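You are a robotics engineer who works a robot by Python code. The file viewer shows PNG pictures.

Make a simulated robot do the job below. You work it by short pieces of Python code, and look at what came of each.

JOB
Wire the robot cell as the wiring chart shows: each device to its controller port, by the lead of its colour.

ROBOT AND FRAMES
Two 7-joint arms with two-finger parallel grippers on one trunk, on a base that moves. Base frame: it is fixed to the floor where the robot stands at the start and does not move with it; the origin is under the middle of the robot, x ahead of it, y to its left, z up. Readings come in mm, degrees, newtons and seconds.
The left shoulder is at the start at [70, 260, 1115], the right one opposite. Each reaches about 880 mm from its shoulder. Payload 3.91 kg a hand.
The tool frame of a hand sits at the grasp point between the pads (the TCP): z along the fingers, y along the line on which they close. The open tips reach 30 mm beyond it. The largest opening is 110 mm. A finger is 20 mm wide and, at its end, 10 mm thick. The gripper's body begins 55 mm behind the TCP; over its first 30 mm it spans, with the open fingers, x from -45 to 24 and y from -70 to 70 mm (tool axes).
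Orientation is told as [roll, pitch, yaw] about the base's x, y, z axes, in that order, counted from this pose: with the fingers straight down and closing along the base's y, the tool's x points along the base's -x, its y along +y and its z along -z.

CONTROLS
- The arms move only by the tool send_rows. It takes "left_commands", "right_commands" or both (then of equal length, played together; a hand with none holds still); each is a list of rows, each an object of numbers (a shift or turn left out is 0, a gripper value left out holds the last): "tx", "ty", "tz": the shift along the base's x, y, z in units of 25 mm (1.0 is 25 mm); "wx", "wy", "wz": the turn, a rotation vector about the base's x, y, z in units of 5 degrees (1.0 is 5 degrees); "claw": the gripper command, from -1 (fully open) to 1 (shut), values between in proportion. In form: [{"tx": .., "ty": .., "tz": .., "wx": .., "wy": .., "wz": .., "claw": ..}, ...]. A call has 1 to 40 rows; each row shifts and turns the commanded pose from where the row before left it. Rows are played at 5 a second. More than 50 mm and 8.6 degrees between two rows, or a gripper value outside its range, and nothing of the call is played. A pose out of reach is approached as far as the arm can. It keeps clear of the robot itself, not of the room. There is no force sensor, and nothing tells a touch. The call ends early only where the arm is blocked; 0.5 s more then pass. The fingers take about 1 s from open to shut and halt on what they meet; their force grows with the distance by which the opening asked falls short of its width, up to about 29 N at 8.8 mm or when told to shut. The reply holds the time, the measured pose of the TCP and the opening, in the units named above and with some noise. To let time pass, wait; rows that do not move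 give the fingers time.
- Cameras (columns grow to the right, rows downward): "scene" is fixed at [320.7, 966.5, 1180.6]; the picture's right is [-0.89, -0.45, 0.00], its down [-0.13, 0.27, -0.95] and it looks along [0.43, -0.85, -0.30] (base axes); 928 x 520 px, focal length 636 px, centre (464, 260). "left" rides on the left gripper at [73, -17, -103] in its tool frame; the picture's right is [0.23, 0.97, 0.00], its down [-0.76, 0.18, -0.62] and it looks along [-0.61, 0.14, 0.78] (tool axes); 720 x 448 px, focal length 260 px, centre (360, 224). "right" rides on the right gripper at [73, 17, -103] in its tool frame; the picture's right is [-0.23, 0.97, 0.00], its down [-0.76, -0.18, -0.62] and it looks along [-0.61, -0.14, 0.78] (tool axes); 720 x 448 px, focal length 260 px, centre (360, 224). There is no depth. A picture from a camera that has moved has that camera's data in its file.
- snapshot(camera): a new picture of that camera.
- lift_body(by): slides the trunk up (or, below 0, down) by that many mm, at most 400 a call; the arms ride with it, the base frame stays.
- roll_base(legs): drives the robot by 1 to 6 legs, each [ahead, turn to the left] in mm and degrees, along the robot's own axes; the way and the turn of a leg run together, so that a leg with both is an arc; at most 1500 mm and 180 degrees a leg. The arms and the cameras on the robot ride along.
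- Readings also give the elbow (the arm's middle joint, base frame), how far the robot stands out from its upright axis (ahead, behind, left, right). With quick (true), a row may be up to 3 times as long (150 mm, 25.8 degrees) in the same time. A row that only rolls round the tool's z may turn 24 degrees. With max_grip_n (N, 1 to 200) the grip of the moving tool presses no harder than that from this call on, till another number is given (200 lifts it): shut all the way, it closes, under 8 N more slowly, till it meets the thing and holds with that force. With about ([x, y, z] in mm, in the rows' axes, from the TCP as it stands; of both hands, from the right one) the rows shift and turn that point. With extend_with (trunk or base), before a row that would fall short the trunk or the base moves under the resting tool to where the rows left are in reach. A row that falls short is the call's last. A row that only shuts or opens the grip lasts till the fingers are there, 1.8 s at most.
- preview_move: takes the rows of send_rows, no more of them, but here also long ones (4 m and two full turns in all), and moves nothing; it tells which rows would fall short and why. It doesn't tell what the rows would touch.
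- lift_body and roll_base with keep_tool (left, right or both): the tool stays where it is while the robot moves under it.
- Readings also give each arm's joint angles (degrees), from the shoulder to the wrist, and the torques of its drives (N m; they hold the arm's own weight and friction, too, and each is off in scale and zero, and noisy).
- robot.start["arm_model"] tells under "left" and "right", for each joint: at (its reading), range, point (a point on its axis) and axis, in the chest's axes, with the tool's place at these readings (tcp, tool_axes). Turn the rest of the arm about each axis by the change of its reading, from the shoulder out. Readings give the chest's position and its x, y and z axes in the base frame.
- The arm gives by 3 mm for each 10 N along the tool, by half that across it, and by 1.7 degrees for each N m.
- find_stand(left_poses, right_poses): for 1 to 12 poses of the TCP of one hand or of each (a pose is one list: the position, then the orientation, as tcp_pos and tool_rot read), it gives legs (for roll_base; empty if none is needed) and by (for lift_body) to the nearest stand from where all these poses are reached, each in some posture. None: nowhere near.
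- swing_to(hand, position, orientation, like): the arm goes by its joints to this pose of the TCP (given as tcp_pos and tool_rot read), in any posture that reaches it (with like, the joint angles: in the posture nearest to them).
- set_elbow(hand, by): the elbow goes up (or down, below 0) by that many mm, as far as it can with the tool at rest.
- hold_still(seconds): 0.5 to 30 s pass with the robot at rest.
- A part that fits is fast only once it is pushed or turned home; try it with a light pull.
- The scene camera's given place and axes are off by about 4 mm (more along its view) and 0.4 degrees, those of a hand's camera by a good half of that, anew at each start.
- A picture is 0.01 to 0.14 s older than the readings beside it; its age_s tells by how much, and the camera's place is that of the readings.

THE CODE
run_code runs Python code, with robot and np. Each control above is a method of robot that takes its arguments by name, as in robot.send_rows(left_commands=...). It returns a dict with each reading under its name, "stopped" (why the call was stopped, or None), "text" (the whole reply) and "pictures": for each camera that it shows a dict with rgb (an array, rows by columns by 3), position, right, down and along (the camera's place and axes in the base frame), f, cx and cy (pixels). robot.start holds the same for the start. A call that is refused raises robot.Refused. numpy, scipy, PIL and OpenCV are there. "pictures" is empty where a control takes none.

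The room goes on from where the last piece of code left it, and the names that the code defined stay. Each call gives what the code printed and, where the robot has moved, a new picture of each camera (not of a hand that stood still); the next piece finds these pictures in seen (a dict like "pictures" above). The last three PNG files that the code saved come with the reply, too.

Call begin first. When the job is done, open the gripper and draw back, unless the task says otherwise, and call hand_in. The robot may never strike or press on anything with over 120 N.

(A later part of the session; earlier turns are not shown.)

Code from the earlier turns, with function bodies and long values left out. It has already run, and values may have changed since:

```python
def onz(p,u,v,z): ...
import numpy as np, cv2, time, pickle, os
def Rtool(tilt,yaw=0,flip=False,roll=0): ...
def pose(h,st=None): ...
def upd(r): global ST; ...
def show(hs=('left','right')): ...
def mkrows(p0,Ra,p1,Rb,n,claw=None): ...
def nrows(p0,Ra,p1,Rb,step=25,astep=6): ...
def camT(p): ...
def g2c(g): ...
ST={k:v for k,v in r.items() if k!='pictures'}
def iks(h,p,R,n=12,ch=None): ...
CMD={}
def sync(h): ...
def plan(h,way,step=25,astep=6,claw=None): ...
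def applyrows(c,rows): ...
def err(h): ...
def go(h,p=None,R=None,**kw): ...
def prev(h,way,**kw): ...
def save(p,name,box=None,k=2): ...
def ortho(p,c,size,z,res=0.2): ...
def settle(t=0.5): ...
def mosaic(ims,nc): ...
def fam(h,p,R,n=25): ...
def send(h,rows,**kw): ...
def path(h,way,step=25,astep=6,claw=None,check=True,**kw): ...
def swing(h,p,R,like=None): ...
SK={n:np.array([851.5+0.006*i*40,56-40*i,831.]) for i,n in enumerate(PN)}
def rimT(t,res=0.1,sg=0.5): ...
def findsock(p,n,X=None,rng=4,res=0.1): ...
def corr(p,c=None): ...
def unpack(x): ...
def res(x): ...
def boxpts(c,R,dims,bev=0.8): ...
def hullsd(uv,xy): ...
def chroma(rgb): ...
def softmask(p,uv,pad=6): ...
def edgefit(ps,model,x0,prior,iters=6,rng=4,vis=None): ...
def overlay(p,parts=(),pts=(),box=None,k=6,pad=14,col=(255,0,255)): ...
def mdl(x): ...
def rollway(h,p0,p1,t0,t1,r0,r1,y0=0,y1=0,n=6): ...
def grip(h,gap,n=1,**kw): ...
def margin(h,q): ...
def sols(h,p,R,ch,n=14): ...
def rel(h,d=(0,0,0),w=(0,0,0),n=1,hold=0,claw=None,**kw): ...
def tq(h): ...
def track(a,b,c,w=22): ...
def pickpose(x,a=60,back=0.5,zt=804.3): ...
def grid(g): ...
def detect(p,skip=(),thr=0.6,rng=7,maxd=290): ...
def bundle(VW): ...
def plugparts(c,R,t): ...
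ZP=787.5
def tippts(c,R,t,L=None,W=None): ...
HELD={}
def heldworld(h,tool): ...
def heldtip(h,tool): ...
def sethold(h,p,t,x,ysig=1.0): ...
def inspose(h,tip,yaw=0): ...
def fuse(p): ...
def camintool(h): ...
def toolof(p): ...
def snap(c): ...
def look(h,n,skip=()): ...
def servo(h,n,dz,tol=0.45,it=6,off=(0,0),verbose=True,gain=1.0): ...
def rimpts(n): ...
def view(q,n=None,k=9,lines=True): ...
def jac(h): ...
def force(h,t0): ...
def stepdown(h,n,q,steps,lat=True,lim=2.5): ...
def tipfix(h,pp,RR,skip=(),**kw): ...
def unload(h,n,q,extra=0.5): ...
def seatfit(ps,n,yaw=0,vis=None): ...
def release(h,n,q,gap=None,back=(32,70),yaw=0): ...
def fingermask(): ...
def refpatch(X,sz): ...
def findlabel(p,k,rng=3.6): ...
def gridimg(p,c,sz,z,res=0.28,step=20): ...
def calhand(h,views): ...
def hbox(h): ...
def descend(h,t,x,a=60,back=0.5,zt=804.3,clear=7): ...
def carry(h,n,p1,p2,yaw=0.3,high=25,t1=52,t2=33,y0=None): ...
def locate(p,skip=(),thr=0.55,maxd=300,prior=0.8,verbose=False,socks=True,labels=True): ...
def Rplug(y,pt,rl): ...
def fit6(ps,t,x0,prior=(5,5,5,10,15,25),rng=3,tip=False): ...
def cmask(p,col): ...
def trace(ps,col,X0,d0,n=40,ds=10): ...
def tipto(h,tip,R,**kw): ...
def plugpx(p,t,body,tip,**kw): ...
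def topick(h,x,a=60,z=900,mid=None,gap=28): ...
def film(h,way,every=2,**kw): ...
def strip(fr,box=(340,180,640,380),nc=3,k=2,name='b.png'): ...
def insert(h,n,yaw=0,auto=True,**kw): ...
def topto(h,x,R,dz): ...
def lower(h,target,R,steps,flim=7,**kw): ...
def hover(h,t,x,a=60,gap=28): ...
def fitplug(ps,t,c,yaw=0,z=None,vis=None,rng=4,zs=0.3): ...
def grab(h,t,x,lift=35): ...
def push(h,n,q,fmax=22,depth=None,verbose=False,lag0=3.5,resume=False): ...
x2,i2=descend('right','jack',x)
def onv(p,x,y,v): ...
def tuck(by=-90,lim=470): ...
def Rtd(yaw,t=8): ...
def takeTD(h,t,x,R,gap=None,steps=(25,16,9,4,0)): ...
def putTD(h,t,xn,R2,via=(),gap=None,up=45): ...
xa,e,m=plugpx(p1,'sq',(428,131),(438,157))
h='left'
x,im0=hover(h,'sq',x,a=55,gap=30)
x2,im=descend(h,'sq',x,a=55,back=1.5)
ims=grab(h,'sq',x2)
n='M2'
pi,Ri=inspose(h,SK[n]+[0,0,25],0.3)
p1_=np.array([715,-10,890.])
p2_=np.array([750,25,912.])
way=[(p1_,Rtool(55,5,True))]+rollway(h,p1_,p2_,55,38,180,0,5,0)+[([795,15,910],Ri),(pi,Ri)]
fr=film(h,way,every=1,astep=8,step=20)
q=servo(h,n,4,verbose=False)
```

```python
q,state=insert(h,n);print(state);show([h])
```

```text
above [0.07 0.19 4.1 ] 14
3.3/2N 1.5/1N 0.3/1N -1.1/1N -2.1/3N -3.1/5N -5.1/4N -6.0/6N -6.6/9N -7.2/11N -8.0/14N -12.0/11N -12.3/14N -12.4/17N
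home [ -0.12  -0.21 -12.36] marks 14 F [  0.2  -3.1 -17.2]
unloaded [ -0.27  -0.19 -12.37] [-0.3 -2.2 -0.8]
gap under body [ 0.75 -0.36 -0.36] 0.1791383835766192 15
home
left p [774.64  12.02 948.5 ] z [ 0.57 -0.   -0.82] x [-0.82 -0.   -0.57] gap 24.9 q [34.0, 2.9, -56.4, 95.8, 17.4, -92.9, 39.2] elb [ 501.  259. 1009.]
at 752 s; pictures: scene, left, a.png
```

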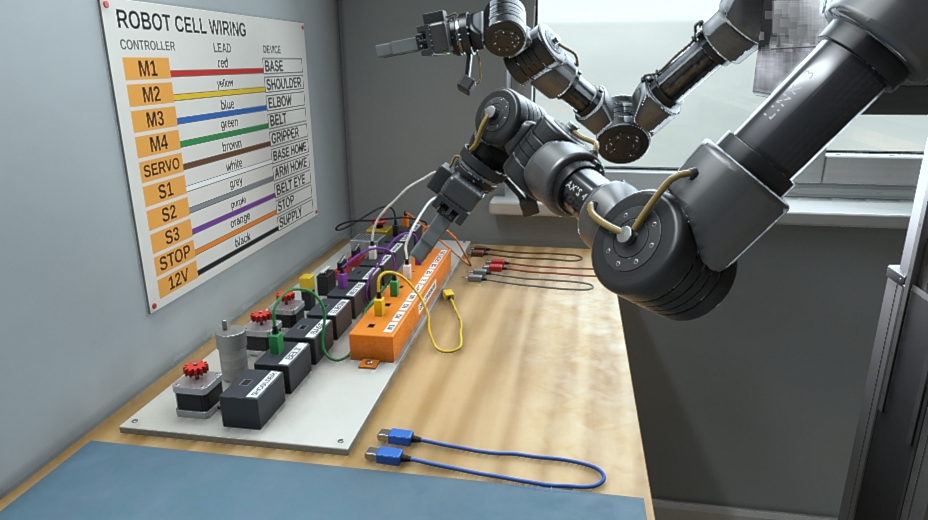

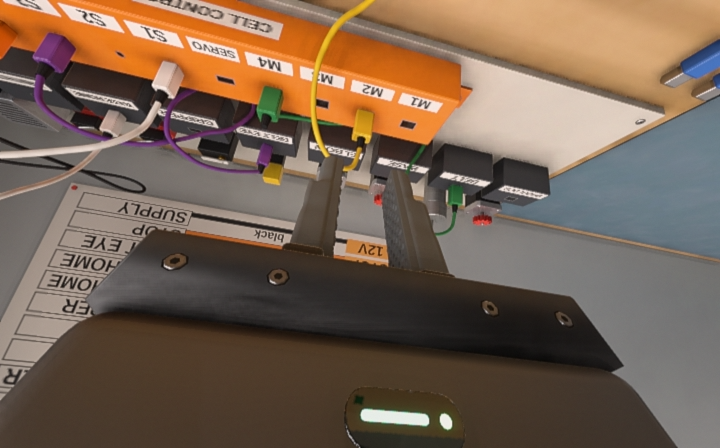

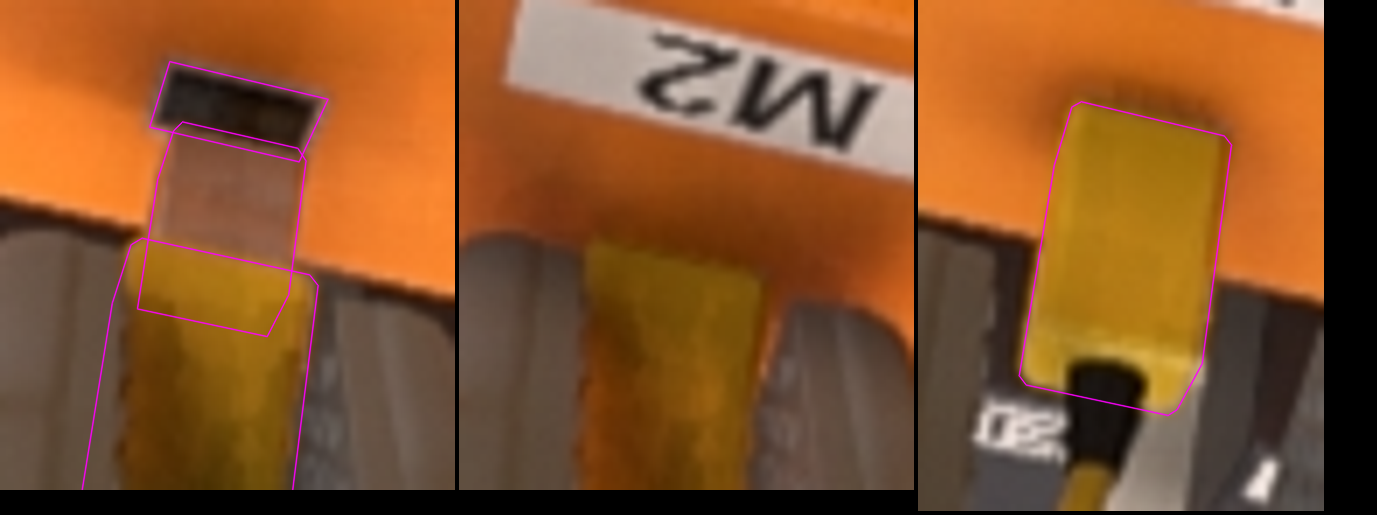

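```python
s=snap('scene');c=onz(s,447,294,ZP);print(c)
m_=np.array([765,15,975.]);e_=np.array([725,-70,930.])
way=[(m_,Rtool(45,0))]+rollway(h,m_,e_,45,50,0,180,0,-30)
way2=[([745,-150,890],Rtool(35,-70,True))]
print(prev(h,way+way2))
path(h,way,astep=8,step=30,claw=g2c(44));show([h]);pa=locate(snap(h))
path(h,way2,astep=8,step=30);show([h]);pb=locate(snap(h))
save(mosaic([overlay(q,box=(160,60,560,300),k=2) for q in (pa,pb)],2),'a.png',k=1)
```

```text
[ 800.49 -205.06  787.5 ]
every row is in reach
left p [724.73 -68.18 929.9 ] z [ 0.66 -0.38 -0.64] x [ 0.56 -0.32  0.77] gap 44.0 q [75.3, 4.9, -115.0, 100.3, -25.7, -59.7, -53.7] elb [ 641.  267. 1204.]
left p [ 745.16 -151.33  889.9 ] z [ 0.19 -0.54 -0.82] x [ 0.27 -0.77  0.58] gap 44.0 q [79.8, -7.6, -121.7, 70.5, -23.5, -6.1, -81.4] elb [ 639.  185. 1232.]
at 760 s; pictures: scene, left, a.png
```

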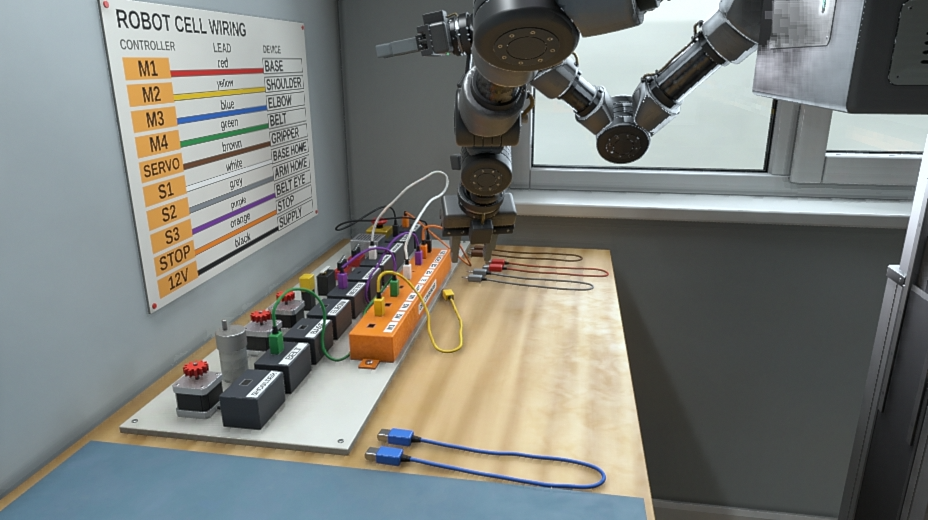

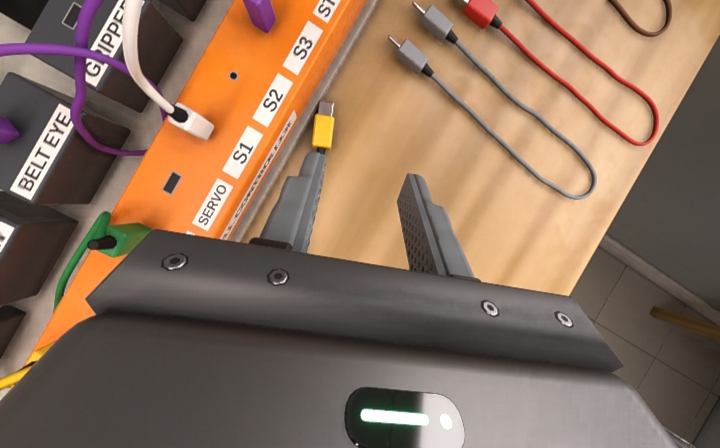

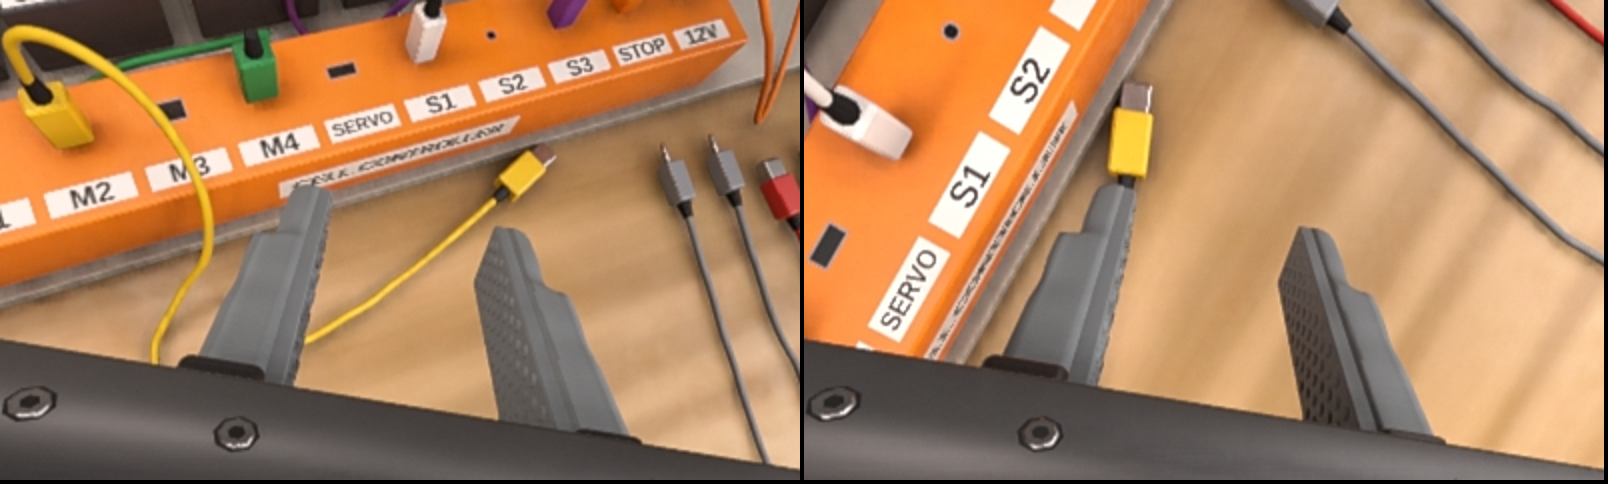

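```python
x,e,m=plugpx(pb,'sq',(323,131),(327,105));print(x,e)
x6,e,m=fit6([pa,pb],'sq',[x[0],x[1],787.5,x[3],0,0],tip=True);print(x6,e)
save(mosaic([overlay(pa,m,box=(370,110,470,190),k=8),overlay(pb,m,box=(275,85,375,165),k=8)],2),'a.png',k=1)
print(onz(pb,311,105,781.5),onz(pb,343,40,781.5))
for a in (55,60):
    pp,RR=pickpose(x,a,1.5);print(pp,prev(h,[(pp+[0,0,45],RR),(pp,RR)]))
```

```text
[ 794.19 -196.43  787.5   -66.42] 0.13577614215327716
[ 793.94 -196.12  791.77  -65.42   27.82    1.87] 0.162996609160533
[ 815.23 -211.86  781.5 ] [ 819.36 -273.34  781.5 ]
[ 786.05 -177.78  806.04] every row is in reach
[ 785.2  -175.82  804.3 ] every row is in reach
at 760 s; pictures: scene, a.png
```

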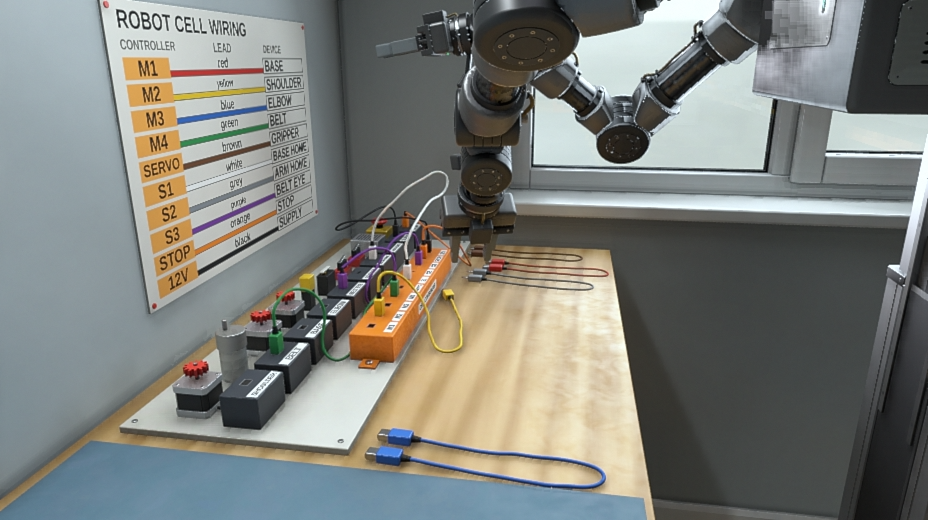

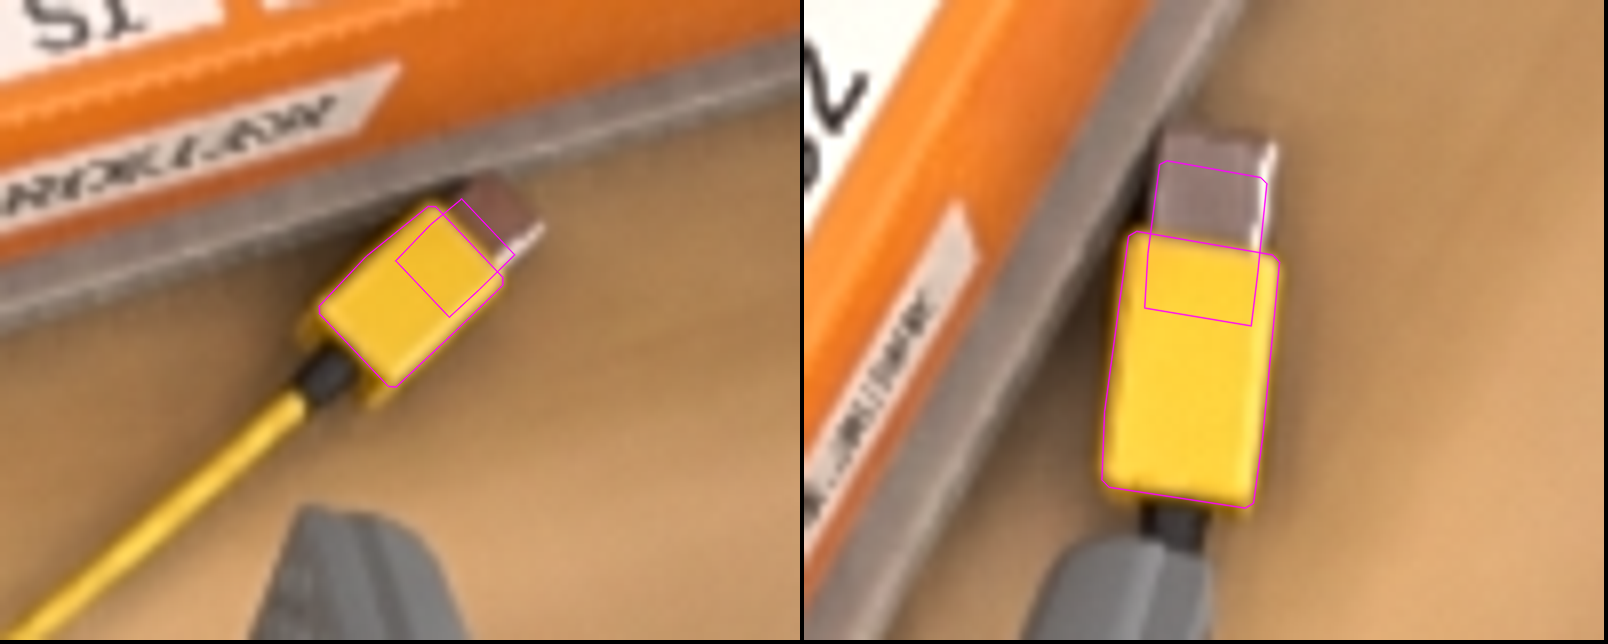

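```python
for px in [(407.5,160),(390,174),(370,190),(350,206),(330,221)]: print(px,onz(pa,*px,786.5).round(1))
d=np.array([np.cos(np.radians(x[3])),np.sin(np.radians(x[3]))])
cp=x[:2]-48*d;print(cp)
R=Rtool(25,-66,True)
def pinchpose(c,R,zc=782.4):
    # lowest finger corner at zc, pad centre line through c
    z=R[:,2];xx=R[:,0];low=min((30*z+10*xx)[2],(30*z-10*xx)[2])
    p=np.array([c[0],c[1],0.])-28*np.array([z[0],z[1],0]);p[2]=zc-low;return p
pt=pinchpose(cp,R);print(pt,prev(h,[(pt+[0,0,30],R),(pt,R)]))
path(h,[(pt+[0,0,30],R)],claw=g2c(16));show([h]);pc=locate(snap(h));print(toolof(pc)[0])
save(overlay(pc,pts=[np.array([*cp,786.])],box=(240,60,480,280),k=4),'a.png',k=1)
```

```text
(407.5, 160) [ 785.8 -176.6  786.5]
(390, 174) [ 776.5 -150.5  786.5]
(370, 190) [ 766.4 -122.1  786.5]
(350, 206) [756.8 -95.1 786.5]
(330, 221) [748.7 -69.8 786.5]
[ 774.99 -152.43]
[ 770.17 -141.62  813.82] every row is in reach
left p [ 771.39 -142.33  843.2 ] z [ 0.17 -0.39 -0.91] x [ 0.37 -0.83  0.42] gap 16.2 q [75.0, -15.6, -123.3, 50.3, -33.3, 3.4, -82.0] elb [ 617.  132. 1204.]
[ 769.74 -142.08  843.43]
at 761 s; pictures: scene, left, a.png
```

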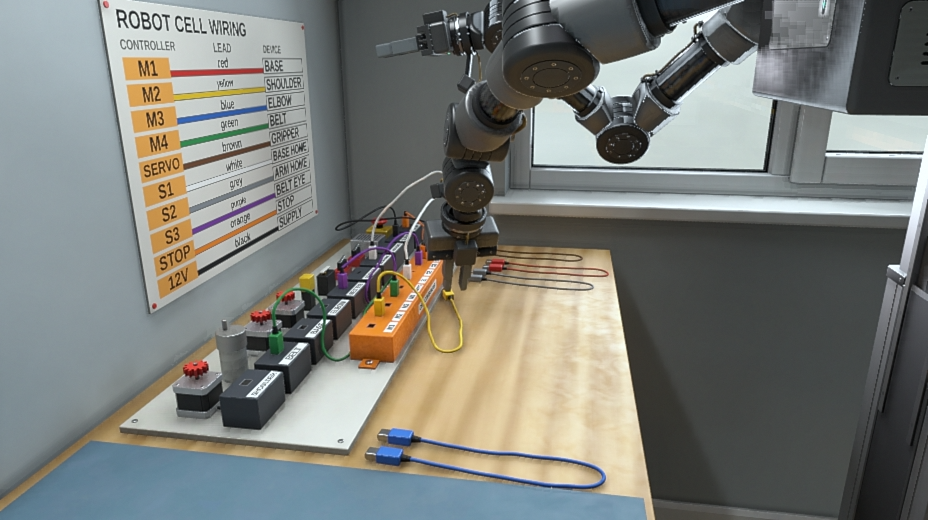

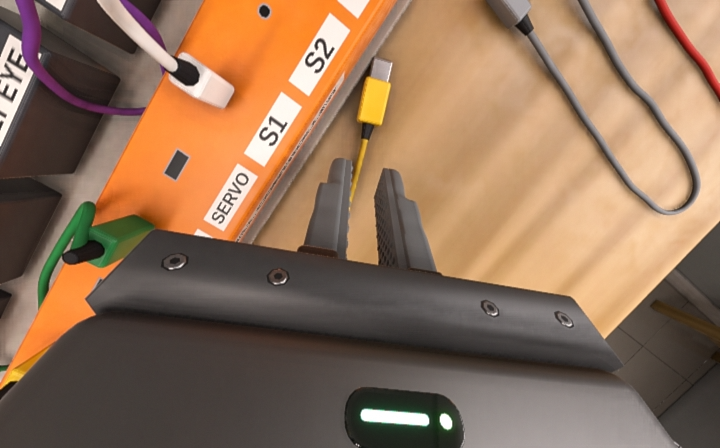

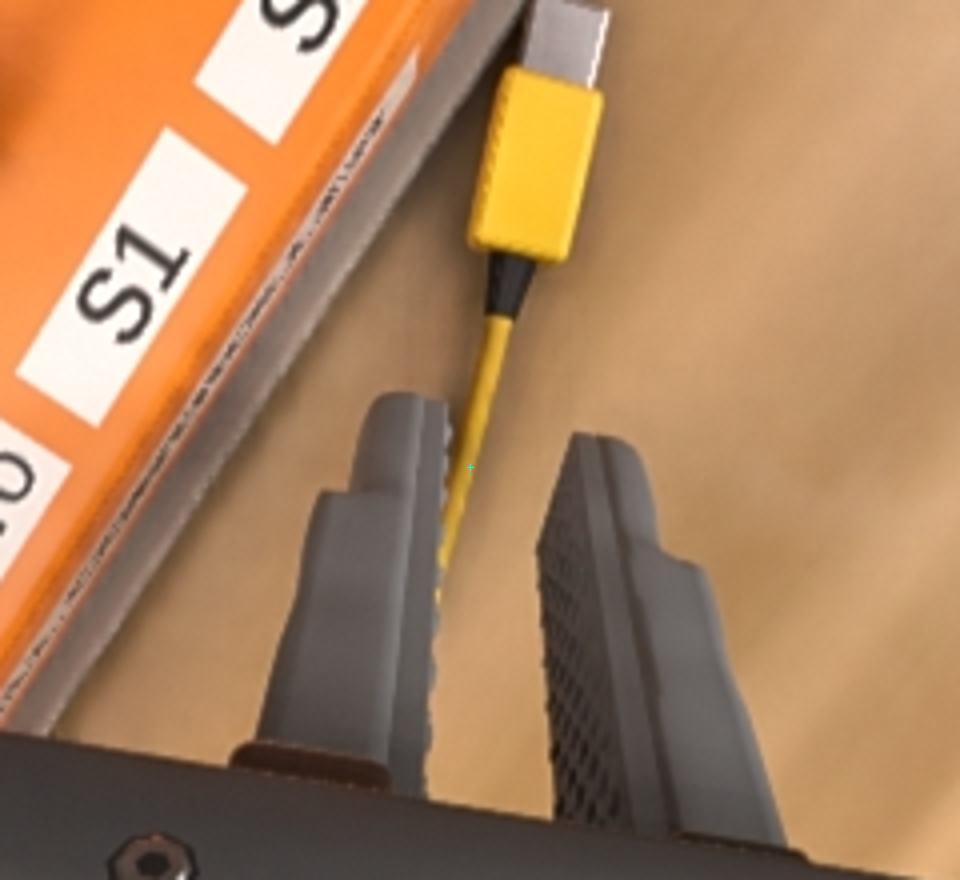

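```python
cp=np.array([777.6,-155.]);R=Rtool(25,-69,True)
pt=pinchpose(cp,R,782.8)
lower(h,pt,R,(20,12,7,3,0))
i0=snap(h)
grip(h,1);show([h])
i1=snap(h)
rel(h,(0,0,1.5))
p0,R0=pose(h)
tq0=tq(h)
path(h,[(p0+[-12,22,0],R0),(p0+[-45,50,0],Rtool(25,-62,True))],step=8)
print(force(h,tq0))
i2=snap(h)
grip(h,14);rel(h,(0,0,40),n=2)
pc=locate(snap(h))
save(mosaic([overlay(q,box=(240,20,480,280),k=2) for q in (i0,i1,i2)],3),'a.png',k=1)
```

```text
left p [ 774.97 -144.98  812.7 ] z [ 0.14 -0.4  -0.91] x [ 0.32 -0.85  0.42] gap 2.0 q [69.1, -18.9, -124.0, 37.7, -32.4, 9.0, -90.8] elb [ 595.  115. 1174.]
left hand would fall short: row 5, 6, 7, 8, 9, 10, 11, 12, 13, 14, 15, 16, 17, 18, 19 (row 5: joint 2 at its end (1 is at the shoulder); short by 2.0 mm and 3.0 degrees; the last pose is in reach with the trunk moved by -150.0 mm; with extend_with the robot looks for a place from which the rows are in reach)
Traceback (most recent call last):
  File "code149", line 11, in <module>
    path(h,[(p0+[-12,22,0],R0),(p0+[-45,50,0],Rtool(25,-62,True))],step=8)
    ~~~~^^^^^^^^^^^^^^^^^^^^^^^^^^^^^^^^^^^^^^^^^^^^^^^^^^^^^^^^^^^^^^^^^^
RuntimeError: preview
at 766 s; pictures: scene, left
```

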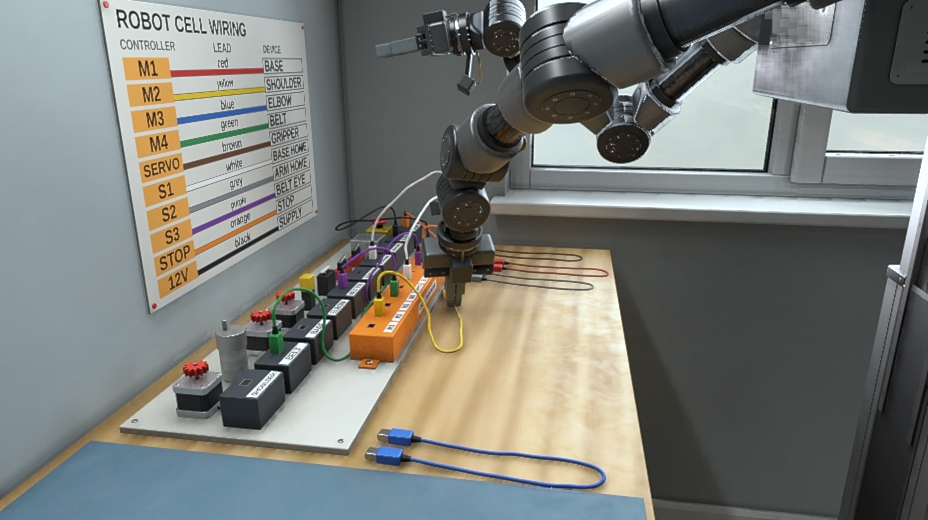

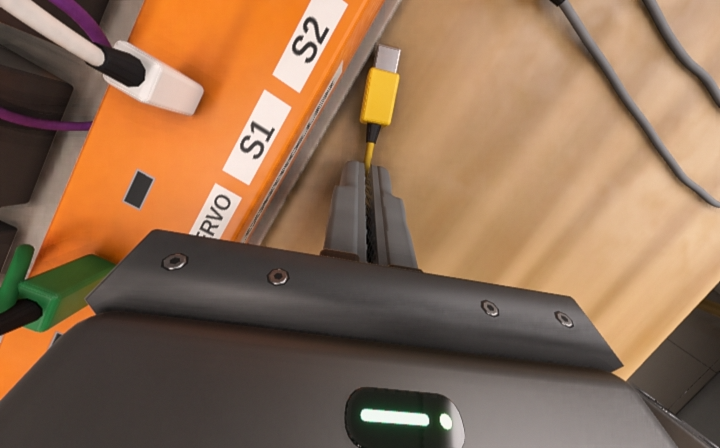

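```python
p0,R0=pose(h);print(p0)
for dd,t,y in [((-45,50),25,-69),((-45,50),25,-78),((-35,70),25,-72),((-45,50),32,-69),((-30,50),25,-72),((-40,80),30,-72)]:
    Rn=Rtool(t,y,True);pn=pinchpose(cp+dd,Rn,784.3)
    print(dd,t,y,prev(h,[(p0+[-8,22,0],Rtool(25,min(y,-69),True)),(pn,Rn)],step=8)[:110])
```

```text
[ 773.86 -144.85  815.2 ]
(-45, 50) 25 -69 every row is in reach
(-45, 50) 25 -78 every row is in reach
(-35, 70) 25 -72 every row is in reach
(-45, 50) 32 -69 every row is in reach
(-30, 50) 25 -72 every row is in reach
(-40, 80) 30 -72 every row is in reach
at 766 s; pictures: scene
```

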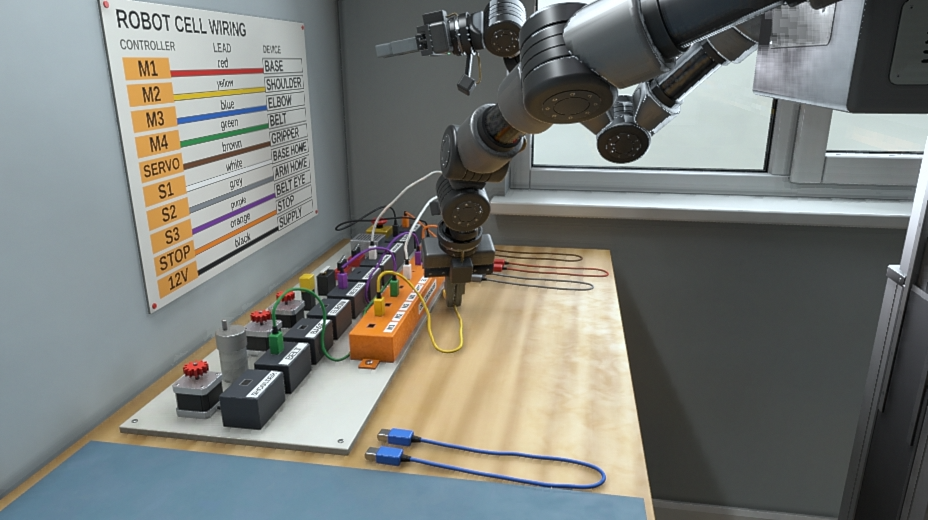

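```python
Rn=Rtool(25,-72,True);pn=pinchpose(cp+(-55,45),Rn,784.5)
tq0=tq(h)
path(h,[(p0+[-8,22,0],Rtool(25,-70,True)),(pn,Rn)],step=8);show([h])
i2=snap(h)
grip(h,14);rel(h,(0,0,40),n=2)
pc=locate(snap(h))
save(mosaic([overlay(q,box=(240,20,480,280),k=2) for q in (i0,i1,i2,pc)],4),'a.png',k=1)
```

```text
LARGE ERR (array([ 5.99, -4.03,  7.83]), array([ 1.13, -0.51, -0.34]))
Traceback (most recent call last):
  File "code151", line 4, in <module>
    path(h,[(p0+[-8,22,0],Rtool(25,-70,True)),(pn,Rn)],step=8);show([h])
    ~~~~^^^^^^^^^^^^^^^^^^^^^^^^^^^^^^^^^^^^^^^^^^^^^^^^^^^^^^
RuntimeError: err
at 770 s; pictures: scene, left
```

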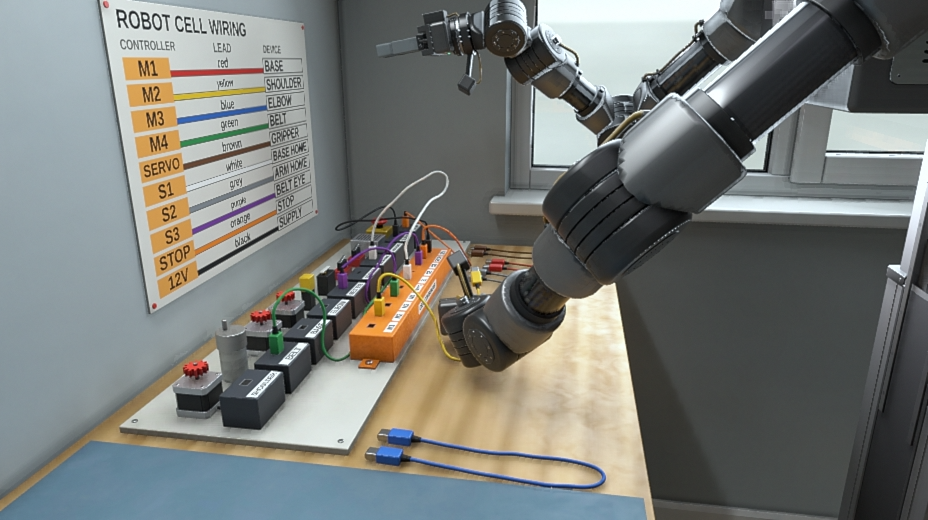

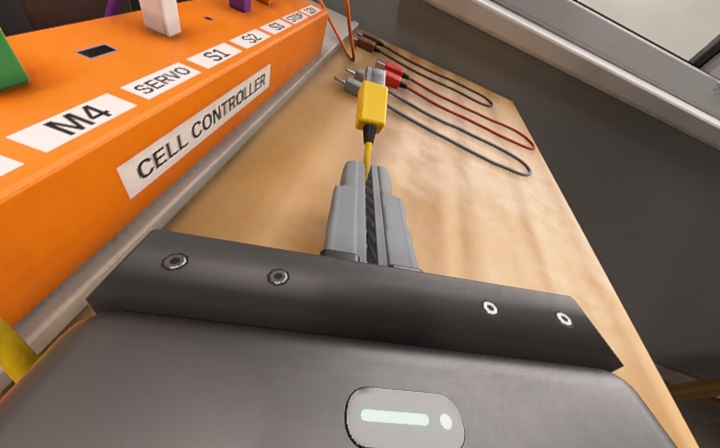

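```python
show([h]);print(pn,Rn[:,2]);print(ST['text'][-1500:])
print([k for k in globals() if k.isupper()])
try: print(CMD[h])
except Exception as ex: print(ex)
print(force(h,tq0))
```

```text
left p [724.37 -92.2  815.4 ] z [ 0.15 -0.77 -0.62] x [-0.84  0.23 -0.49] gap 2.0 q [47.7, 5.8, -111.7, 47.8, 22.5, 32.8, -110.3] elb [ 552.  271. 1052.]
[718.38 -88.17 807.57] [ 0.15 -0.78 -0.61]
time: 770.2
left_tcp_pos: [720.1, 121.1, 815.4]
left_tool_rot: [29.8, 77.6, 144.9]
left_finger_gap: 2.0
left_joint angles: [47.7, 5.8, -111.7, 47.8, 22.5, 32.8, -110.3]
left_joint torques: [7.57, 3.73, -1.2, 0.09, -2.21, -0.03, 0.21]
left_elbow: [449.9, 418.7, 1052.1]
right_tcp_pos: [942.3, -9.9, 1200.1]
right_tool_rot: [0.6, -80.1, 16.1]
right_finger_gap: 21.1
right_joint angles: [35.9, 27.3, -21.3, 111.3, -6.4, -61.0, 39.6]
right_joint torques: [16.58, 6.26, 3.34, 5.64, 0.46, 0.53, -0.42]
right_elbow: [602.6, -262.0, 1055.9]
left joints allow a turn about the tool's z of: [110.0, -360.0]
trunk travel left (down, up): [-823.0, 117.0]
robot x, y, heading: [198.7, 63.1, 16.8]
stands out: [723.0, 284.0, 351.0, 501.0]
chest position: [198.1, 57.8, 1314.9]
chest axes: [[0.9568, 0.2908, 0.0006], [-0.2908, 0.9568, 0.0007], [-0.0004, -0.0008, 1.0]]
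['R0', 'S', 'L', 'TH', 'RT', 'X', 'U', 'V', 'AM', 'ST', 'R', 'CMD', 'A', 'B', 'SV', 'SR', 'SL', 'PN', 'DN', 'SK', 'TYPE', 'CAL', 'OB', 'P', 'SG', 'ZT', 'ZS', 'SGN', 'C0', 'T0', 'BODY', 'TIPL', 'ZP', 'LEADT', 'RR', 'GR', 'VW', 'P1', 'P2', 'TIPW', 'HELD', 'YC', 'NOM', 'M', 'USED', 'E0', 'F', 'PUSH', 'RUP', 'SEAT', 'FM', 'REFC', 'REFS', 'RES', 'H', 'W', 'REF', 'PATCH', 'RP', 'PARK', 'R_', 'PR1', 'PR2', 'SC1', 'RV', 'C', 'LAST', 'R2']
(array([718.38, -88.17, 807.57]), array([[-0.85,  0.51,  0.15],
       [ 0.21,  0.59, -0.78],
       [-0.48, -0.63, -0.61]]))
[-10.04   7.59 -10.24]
at 770 s; pictures: none, as the robot has not moved
```

```python
print(ST['stopped'],ST['text'][:200])
R0=np.diag([-1.,1,-1]);print(Rtool(25,-72,True).round(2))
tA=tq(h);pA=pose(h)[0].copy()
rel(h,(0,0,6));print(pose(h)[0],CMD[h][0],force(h,tA))
rel(h,(0,0,6));print(pose(h)[0],CMD[h][0],force(h,tA))
rel(h,(0,0,12));print(pose(h)[0],CMD[h][0],force(h,tA))
show([h])
```

```text
None time: 770.2
left_tcp_pos: [720.1, 121.1, 815.4]
left_tool_rot: [29.8, 77.6, 144.9]
left_finger_gap: 2.0
left_joint angles: [47.7, 5.8, -111.7, 47.8, 22.5, 32.8, -110.3]
left_joint torques: [7.57, 3.73
[[ 0.28 -0.95  0.13]
 [-0.86 -0.31 -0.4 ]
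 [ 0.42  0.   -0.91]]
[721.79 -88.29 817.9 ] [718.38 -88.17 813.57] [ 3.87 -4.93  9.35]
[720.64 -85.85 819.9 ] [718.38 -88.17 819.57] [ 6.79 -6.92 14.9 ]
[719.78 -86.64 831.6 ] [718.38 -88.17 831.57] [ 7.05 -7.24 15.09]
left p [719.78 -86.64 831.6 ] z [ 0.14 -0.97 -0.17] x [ 0.14 -0.15  0.98] gap 1.9 q [49.6, 9.0, -112.1, 55.8, 22.6, 28.5, -110.3] elb [ 558.  292. 1062.]
at 772 s; pictures: scene, left
```

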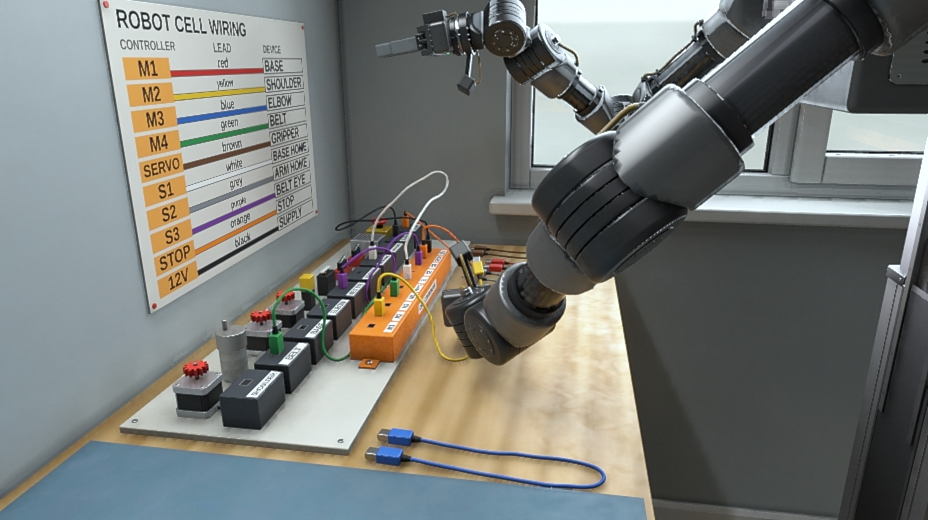

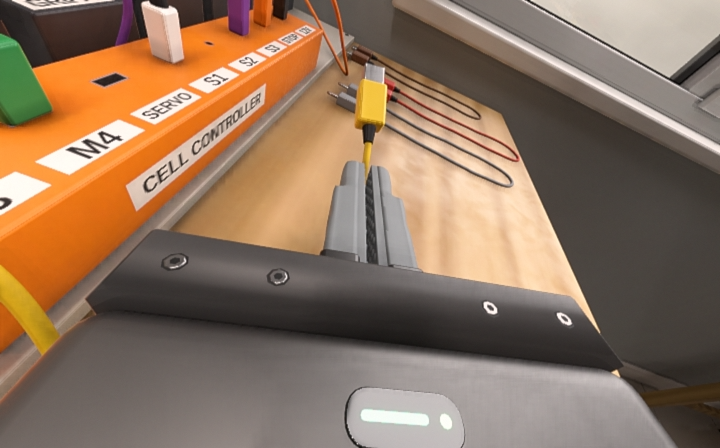

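```python
import types,dis,copy
def gl(code):
    s={i.argval for i in dis.get_instructions(code) if i.opname=='LOAD_GLOBAL'}
    for k in code.co_consts:
        if isinstance(k,types.CodeType): s|=gl(k)
    return s
G_=globals();use={}
for k,f in list(G_.items()):
    if isinstance(f,types.FunctionType) and f.__globals__ is G_:
        for g in gl(f.__code__):
            if g in G_ and not isinstance(G_[g],(types.FunctionType,types.ModuleType,type)) and not callable(G_[g]): use.setdefault(g,[]).append(k)
for g,v in use.items(): print(g,type(G_[g]).__name__,v[:5])
print([k for k,f in G_.items() if isinstance(f,types.FunctionType)])
```

```text
R0 ndarray ['rpy2R', 'R2rpy', 'Rtool']
RT ndarray ['toT', 'toB', 'chestT', 'pose', 'swing']
AM dict ['fkc', 'ik', 'iks', 'margin']
ST dict ['chestT', 'pose', 'upd', 'show', 'iks']
rng Generator ['iks']
CMD dict ['sync', 'plan', 'err', 'send', '_snap0']
robot Robot ['send', 'path', 'prev', 'settle', 'swing']
TYPE dict ['findsock', 'rimpts', 'seatfit']
SK dict ['findsock', 'res', 'detect', 'look', 'rimpts']
CAL dict ['corr', 'bundle', 'camintool', 'calhand']
names list ['res']
views list ['res']
OB list ['res']
SG ndarray ['boxpts']
SGN dict ['rollway']
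PATCH list ['locate', 'findlabel', '_loc1']
BODY dict ['fitplug', 'plugparts', 'seatfit', 'release', 'descend']
ZP float ['fitplug', 'sethold', 'plugpx', 'topto']
PN list ['grid']
DN list ['grid']
GR ndarray ['bundle']
TIPL dict ['tippts', '_tip0', 'heldtip', 'inspose', 'push']
TIPW dict ['tippts', '_tip0']
HELD dict ['heldworld', 'heldtip', 'sethold', 'inspose', 'view']
YC dict ['sethold']
NOM dict ['fuse', 'camintool']
USED set ['look', 'tipfix', 'release', '_loc1', 'f']
PUSH dict ['push', 'unload']
RUP ndarray ['seatfit']
SEAT dict ['release', 'f']
REF ndarray ['refpatch']
REFC tuple ['refpatch']
RES float ['refpatch', 'findlabel']
ZS float64 ['findlabel']
RP list ['findlabel']
LAST dict ['grab']
['rpy2R', 'R2rpy', 'ray', 'proj', 'tri', 'onz', 'toT', 'toB', 'onplane', 'least_squares', 'rv', 'Rx', 'Ry', 'Rz', 'Rtool', 'fkc', 'chestT', 'fk', 'ik', 'pose', 'upd', 'show', 'mkrows', 'nrows', 'camT', 'g2c', 'iks', 'sync', 'plan', 'applyrows', 'err', 'send', 'path', 'go', 'prev', 'snap', 'save', 'ortho', 'settle', 'mosaic', 'fam', 'swing', 'rimT', 'findsock', 'corr', 'unpack', 'res', '_snap0', 'map_coordinates', 'boxpts', 'hullsd', 'chroma', 'softmask', 'edgefit', 'overlay', 'mdl', 'rollway', 'grip', 'margin', 'sols', 'rel', 'tq', 'locate', 'track', 'fitplug', 'pickpose', 'grid', 'detect', 'bundle', 'tippts', 'plugparts', '_tip0', 'toolof', 'heldworld', 'heldtip', 'sethold', 'inspose', 'fuse', 'camintool', 'look', 'servo', 'rimpts', 'view', 'jac', 'force', 'stepdown', 'tipfix', 'push', 'unload', 'seatfit', 'release', 'fingermask', 'refpatch', 'findlabel', 'gridimg', 'calhand', 'hbox', 'hover', 'descend', 'grab', 'carry', '_loc1', 'Rplug', 'fit6', 'distance_transform_edt', 'cmask', 'trace', 'tipto', 'plugpx', 'topick', 'film', 'strip', 'insert', 'topto', 'lower', 'onv', 'tuck',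 'Rtd', 'takeTD', 'putTD', 'pinchpose', 'gl']
at 772 s; pictures: none, as the robot has not moved
```

```python
_Rtool=Rtool
def Rtool(*a,**k):
    assert np.allclose(R0,np.diag([-1.,1,-1])),'R0 clobbered'
    return _Rtool(*a,**k)
sync(h);print(CMD[h])
Rn=Rtool(25,-72,True);pn=pinchpose(cp+(-55,45),Rn,784.0);print(pn)
way=[([720,-88,845],Rtool(60,-78,True)),(pn+[0,0,25],Rn)]
print(prev(h,way+[(pn,Rn)]))
path(h,way,step=15,astep=6);show([h])
i1=snap(h)
save(overlay(i1,box=(240,20,480,280),k=3),'a.png',k=1)
```

```text
(array([719.78, -86.64, 831.6 ]), array([[ 0.14, -0.98,  0.14],
       [-0.15, -0.16, -0.97],
       [ 0.98,  0.12, -0.17]]))
[718.94 -98.75 815.42]
every row is in reach
left p [ 718.79 -101.69  841.4 ] z [ 0.13 -0.41 -0.9 ] x [ 0.28 -0.86  0.43] gap 2.2 q [75.5, -5.1, -119.9, 71.1, -33.2, -7.0, -86.4] elb [ 638.  196. 1204.]
at 775 s; pictures: scene, left, a.png
```

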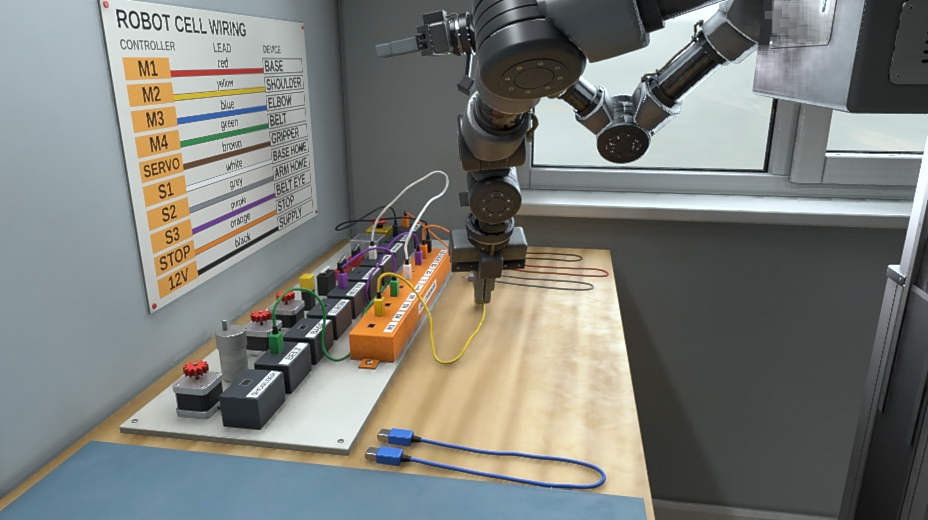

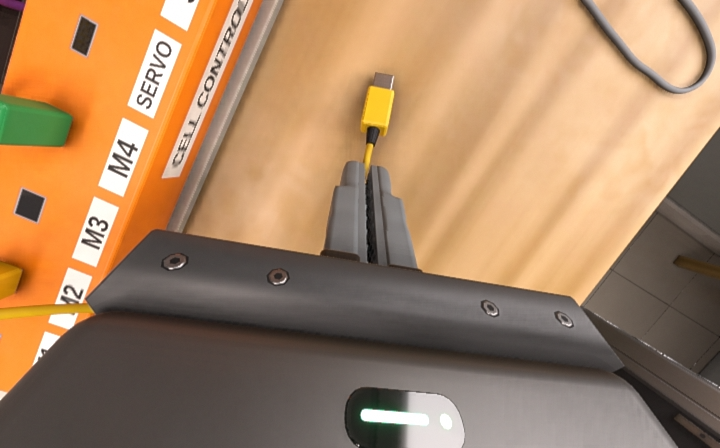

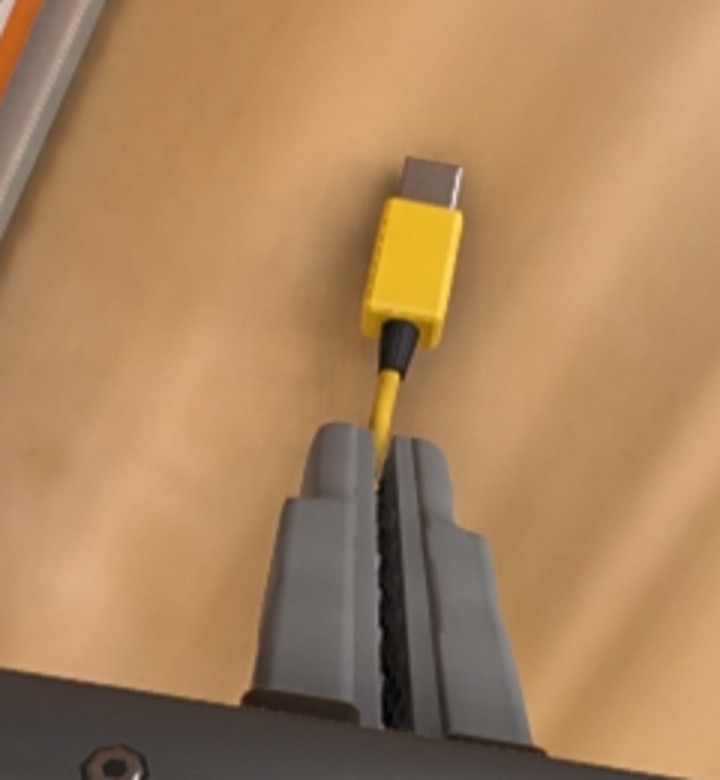

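```python
lower(h,pn,Rn,(15,8,3,0))
i2=snap(h)
grip(h,14);rel(h,(0,0,40),n=2)
pc=locate(snap(h))
save(mosaic([overlay(q,box=(240,20,480,280),k=3) for q in (i2,pc)],2),'a.png',k=1)
```

```text
at 780 s; pictures: scene, left, a.png
```

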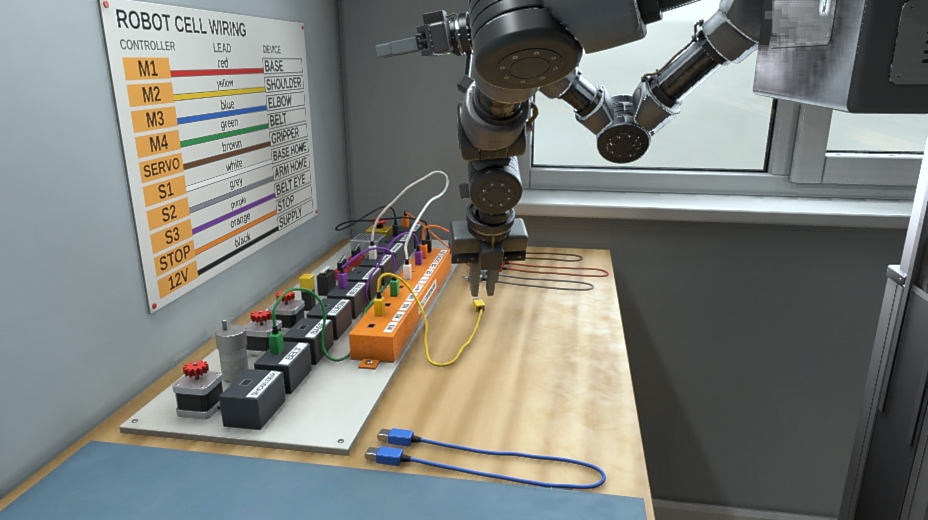

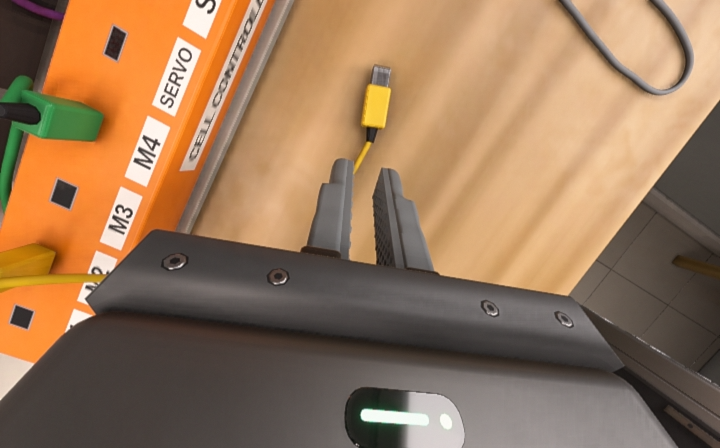

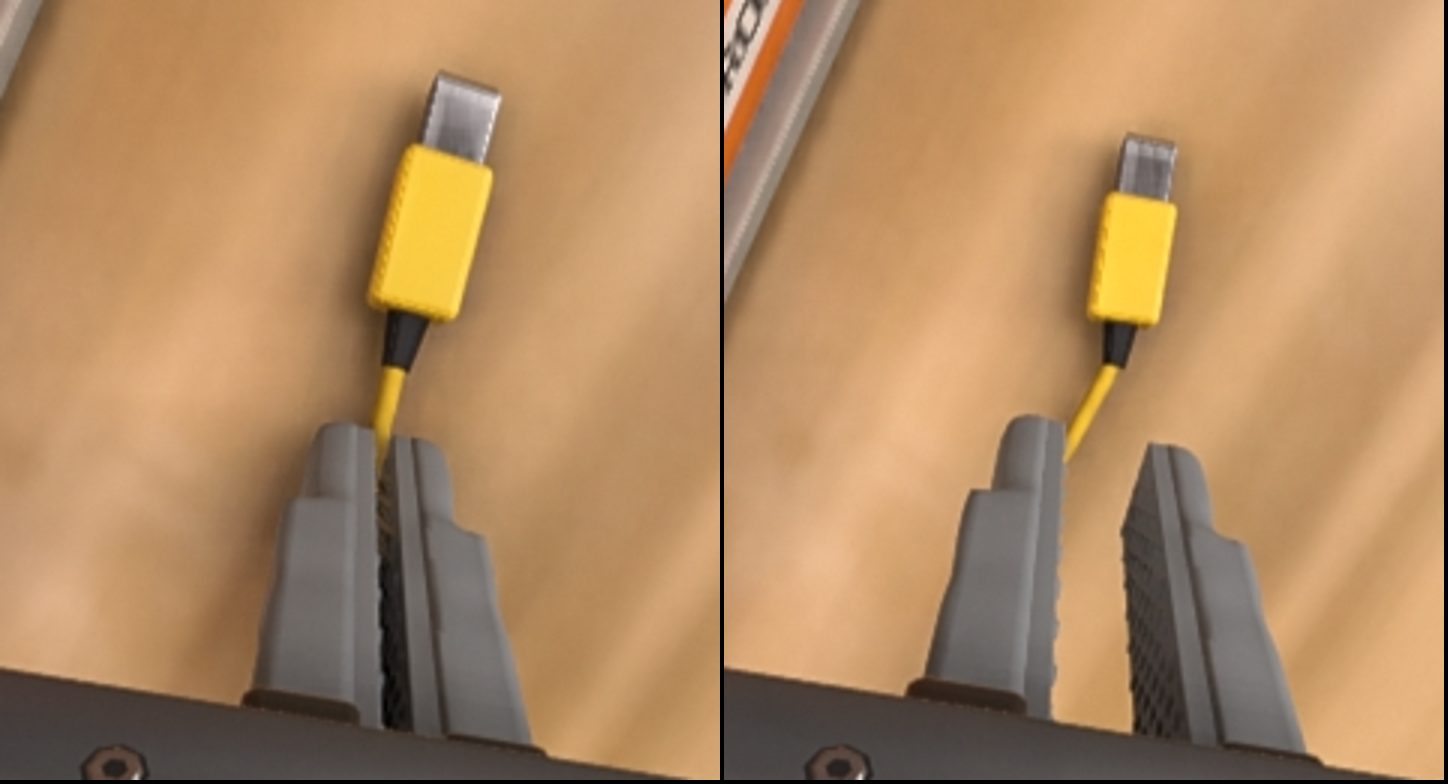

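```python
x,e,m=plugpx(pc,'sq',(376,106),(381,69));print(x,e)
pp,RR=pickpose(x,55,1.5)
way=[(pp+[0,0,65],RR)];print(prev(h,way+[(pp,RR)]))
path(h,way,claw=g2c(30))
x,im0=hover(h,'sq',x,a=55,gap=30);print(x)
x2,im=descend(h,'sq',x,a=55,back=1.5);print(x2);show([h])
save(mosaic([im0,im],2),'a.png',k=1)
```

```text
[ 733.77 -155.13  787.5   -69.02] 0.21704440094721805
every row is in reach
plug [ 733.67 -154.74  787.5   -69.08] 0.32 57 marks 8
[ 733.67 -154.74  787.5   -69.08]
off [0.87 0.3  0.24] F [ 0.5 -1.1 -1. ]
plug [ 733.68 -154.59  787.5   -68.83] 0.25
[ 733.68 -154.59  787.5   -68.83]
left p [ 728.52 -134.51  806.3 ] z [ 0.29 -0.77 -0.57] x [ 0.21 -0.53  0.82] gap 22.7 q [59.7, 1.3, -119.7, 65.3, 4.9, -6.7, -104.5] elb [ 596.  242. 1109.]
at 786 s; pictures: scene, left, a.png
```

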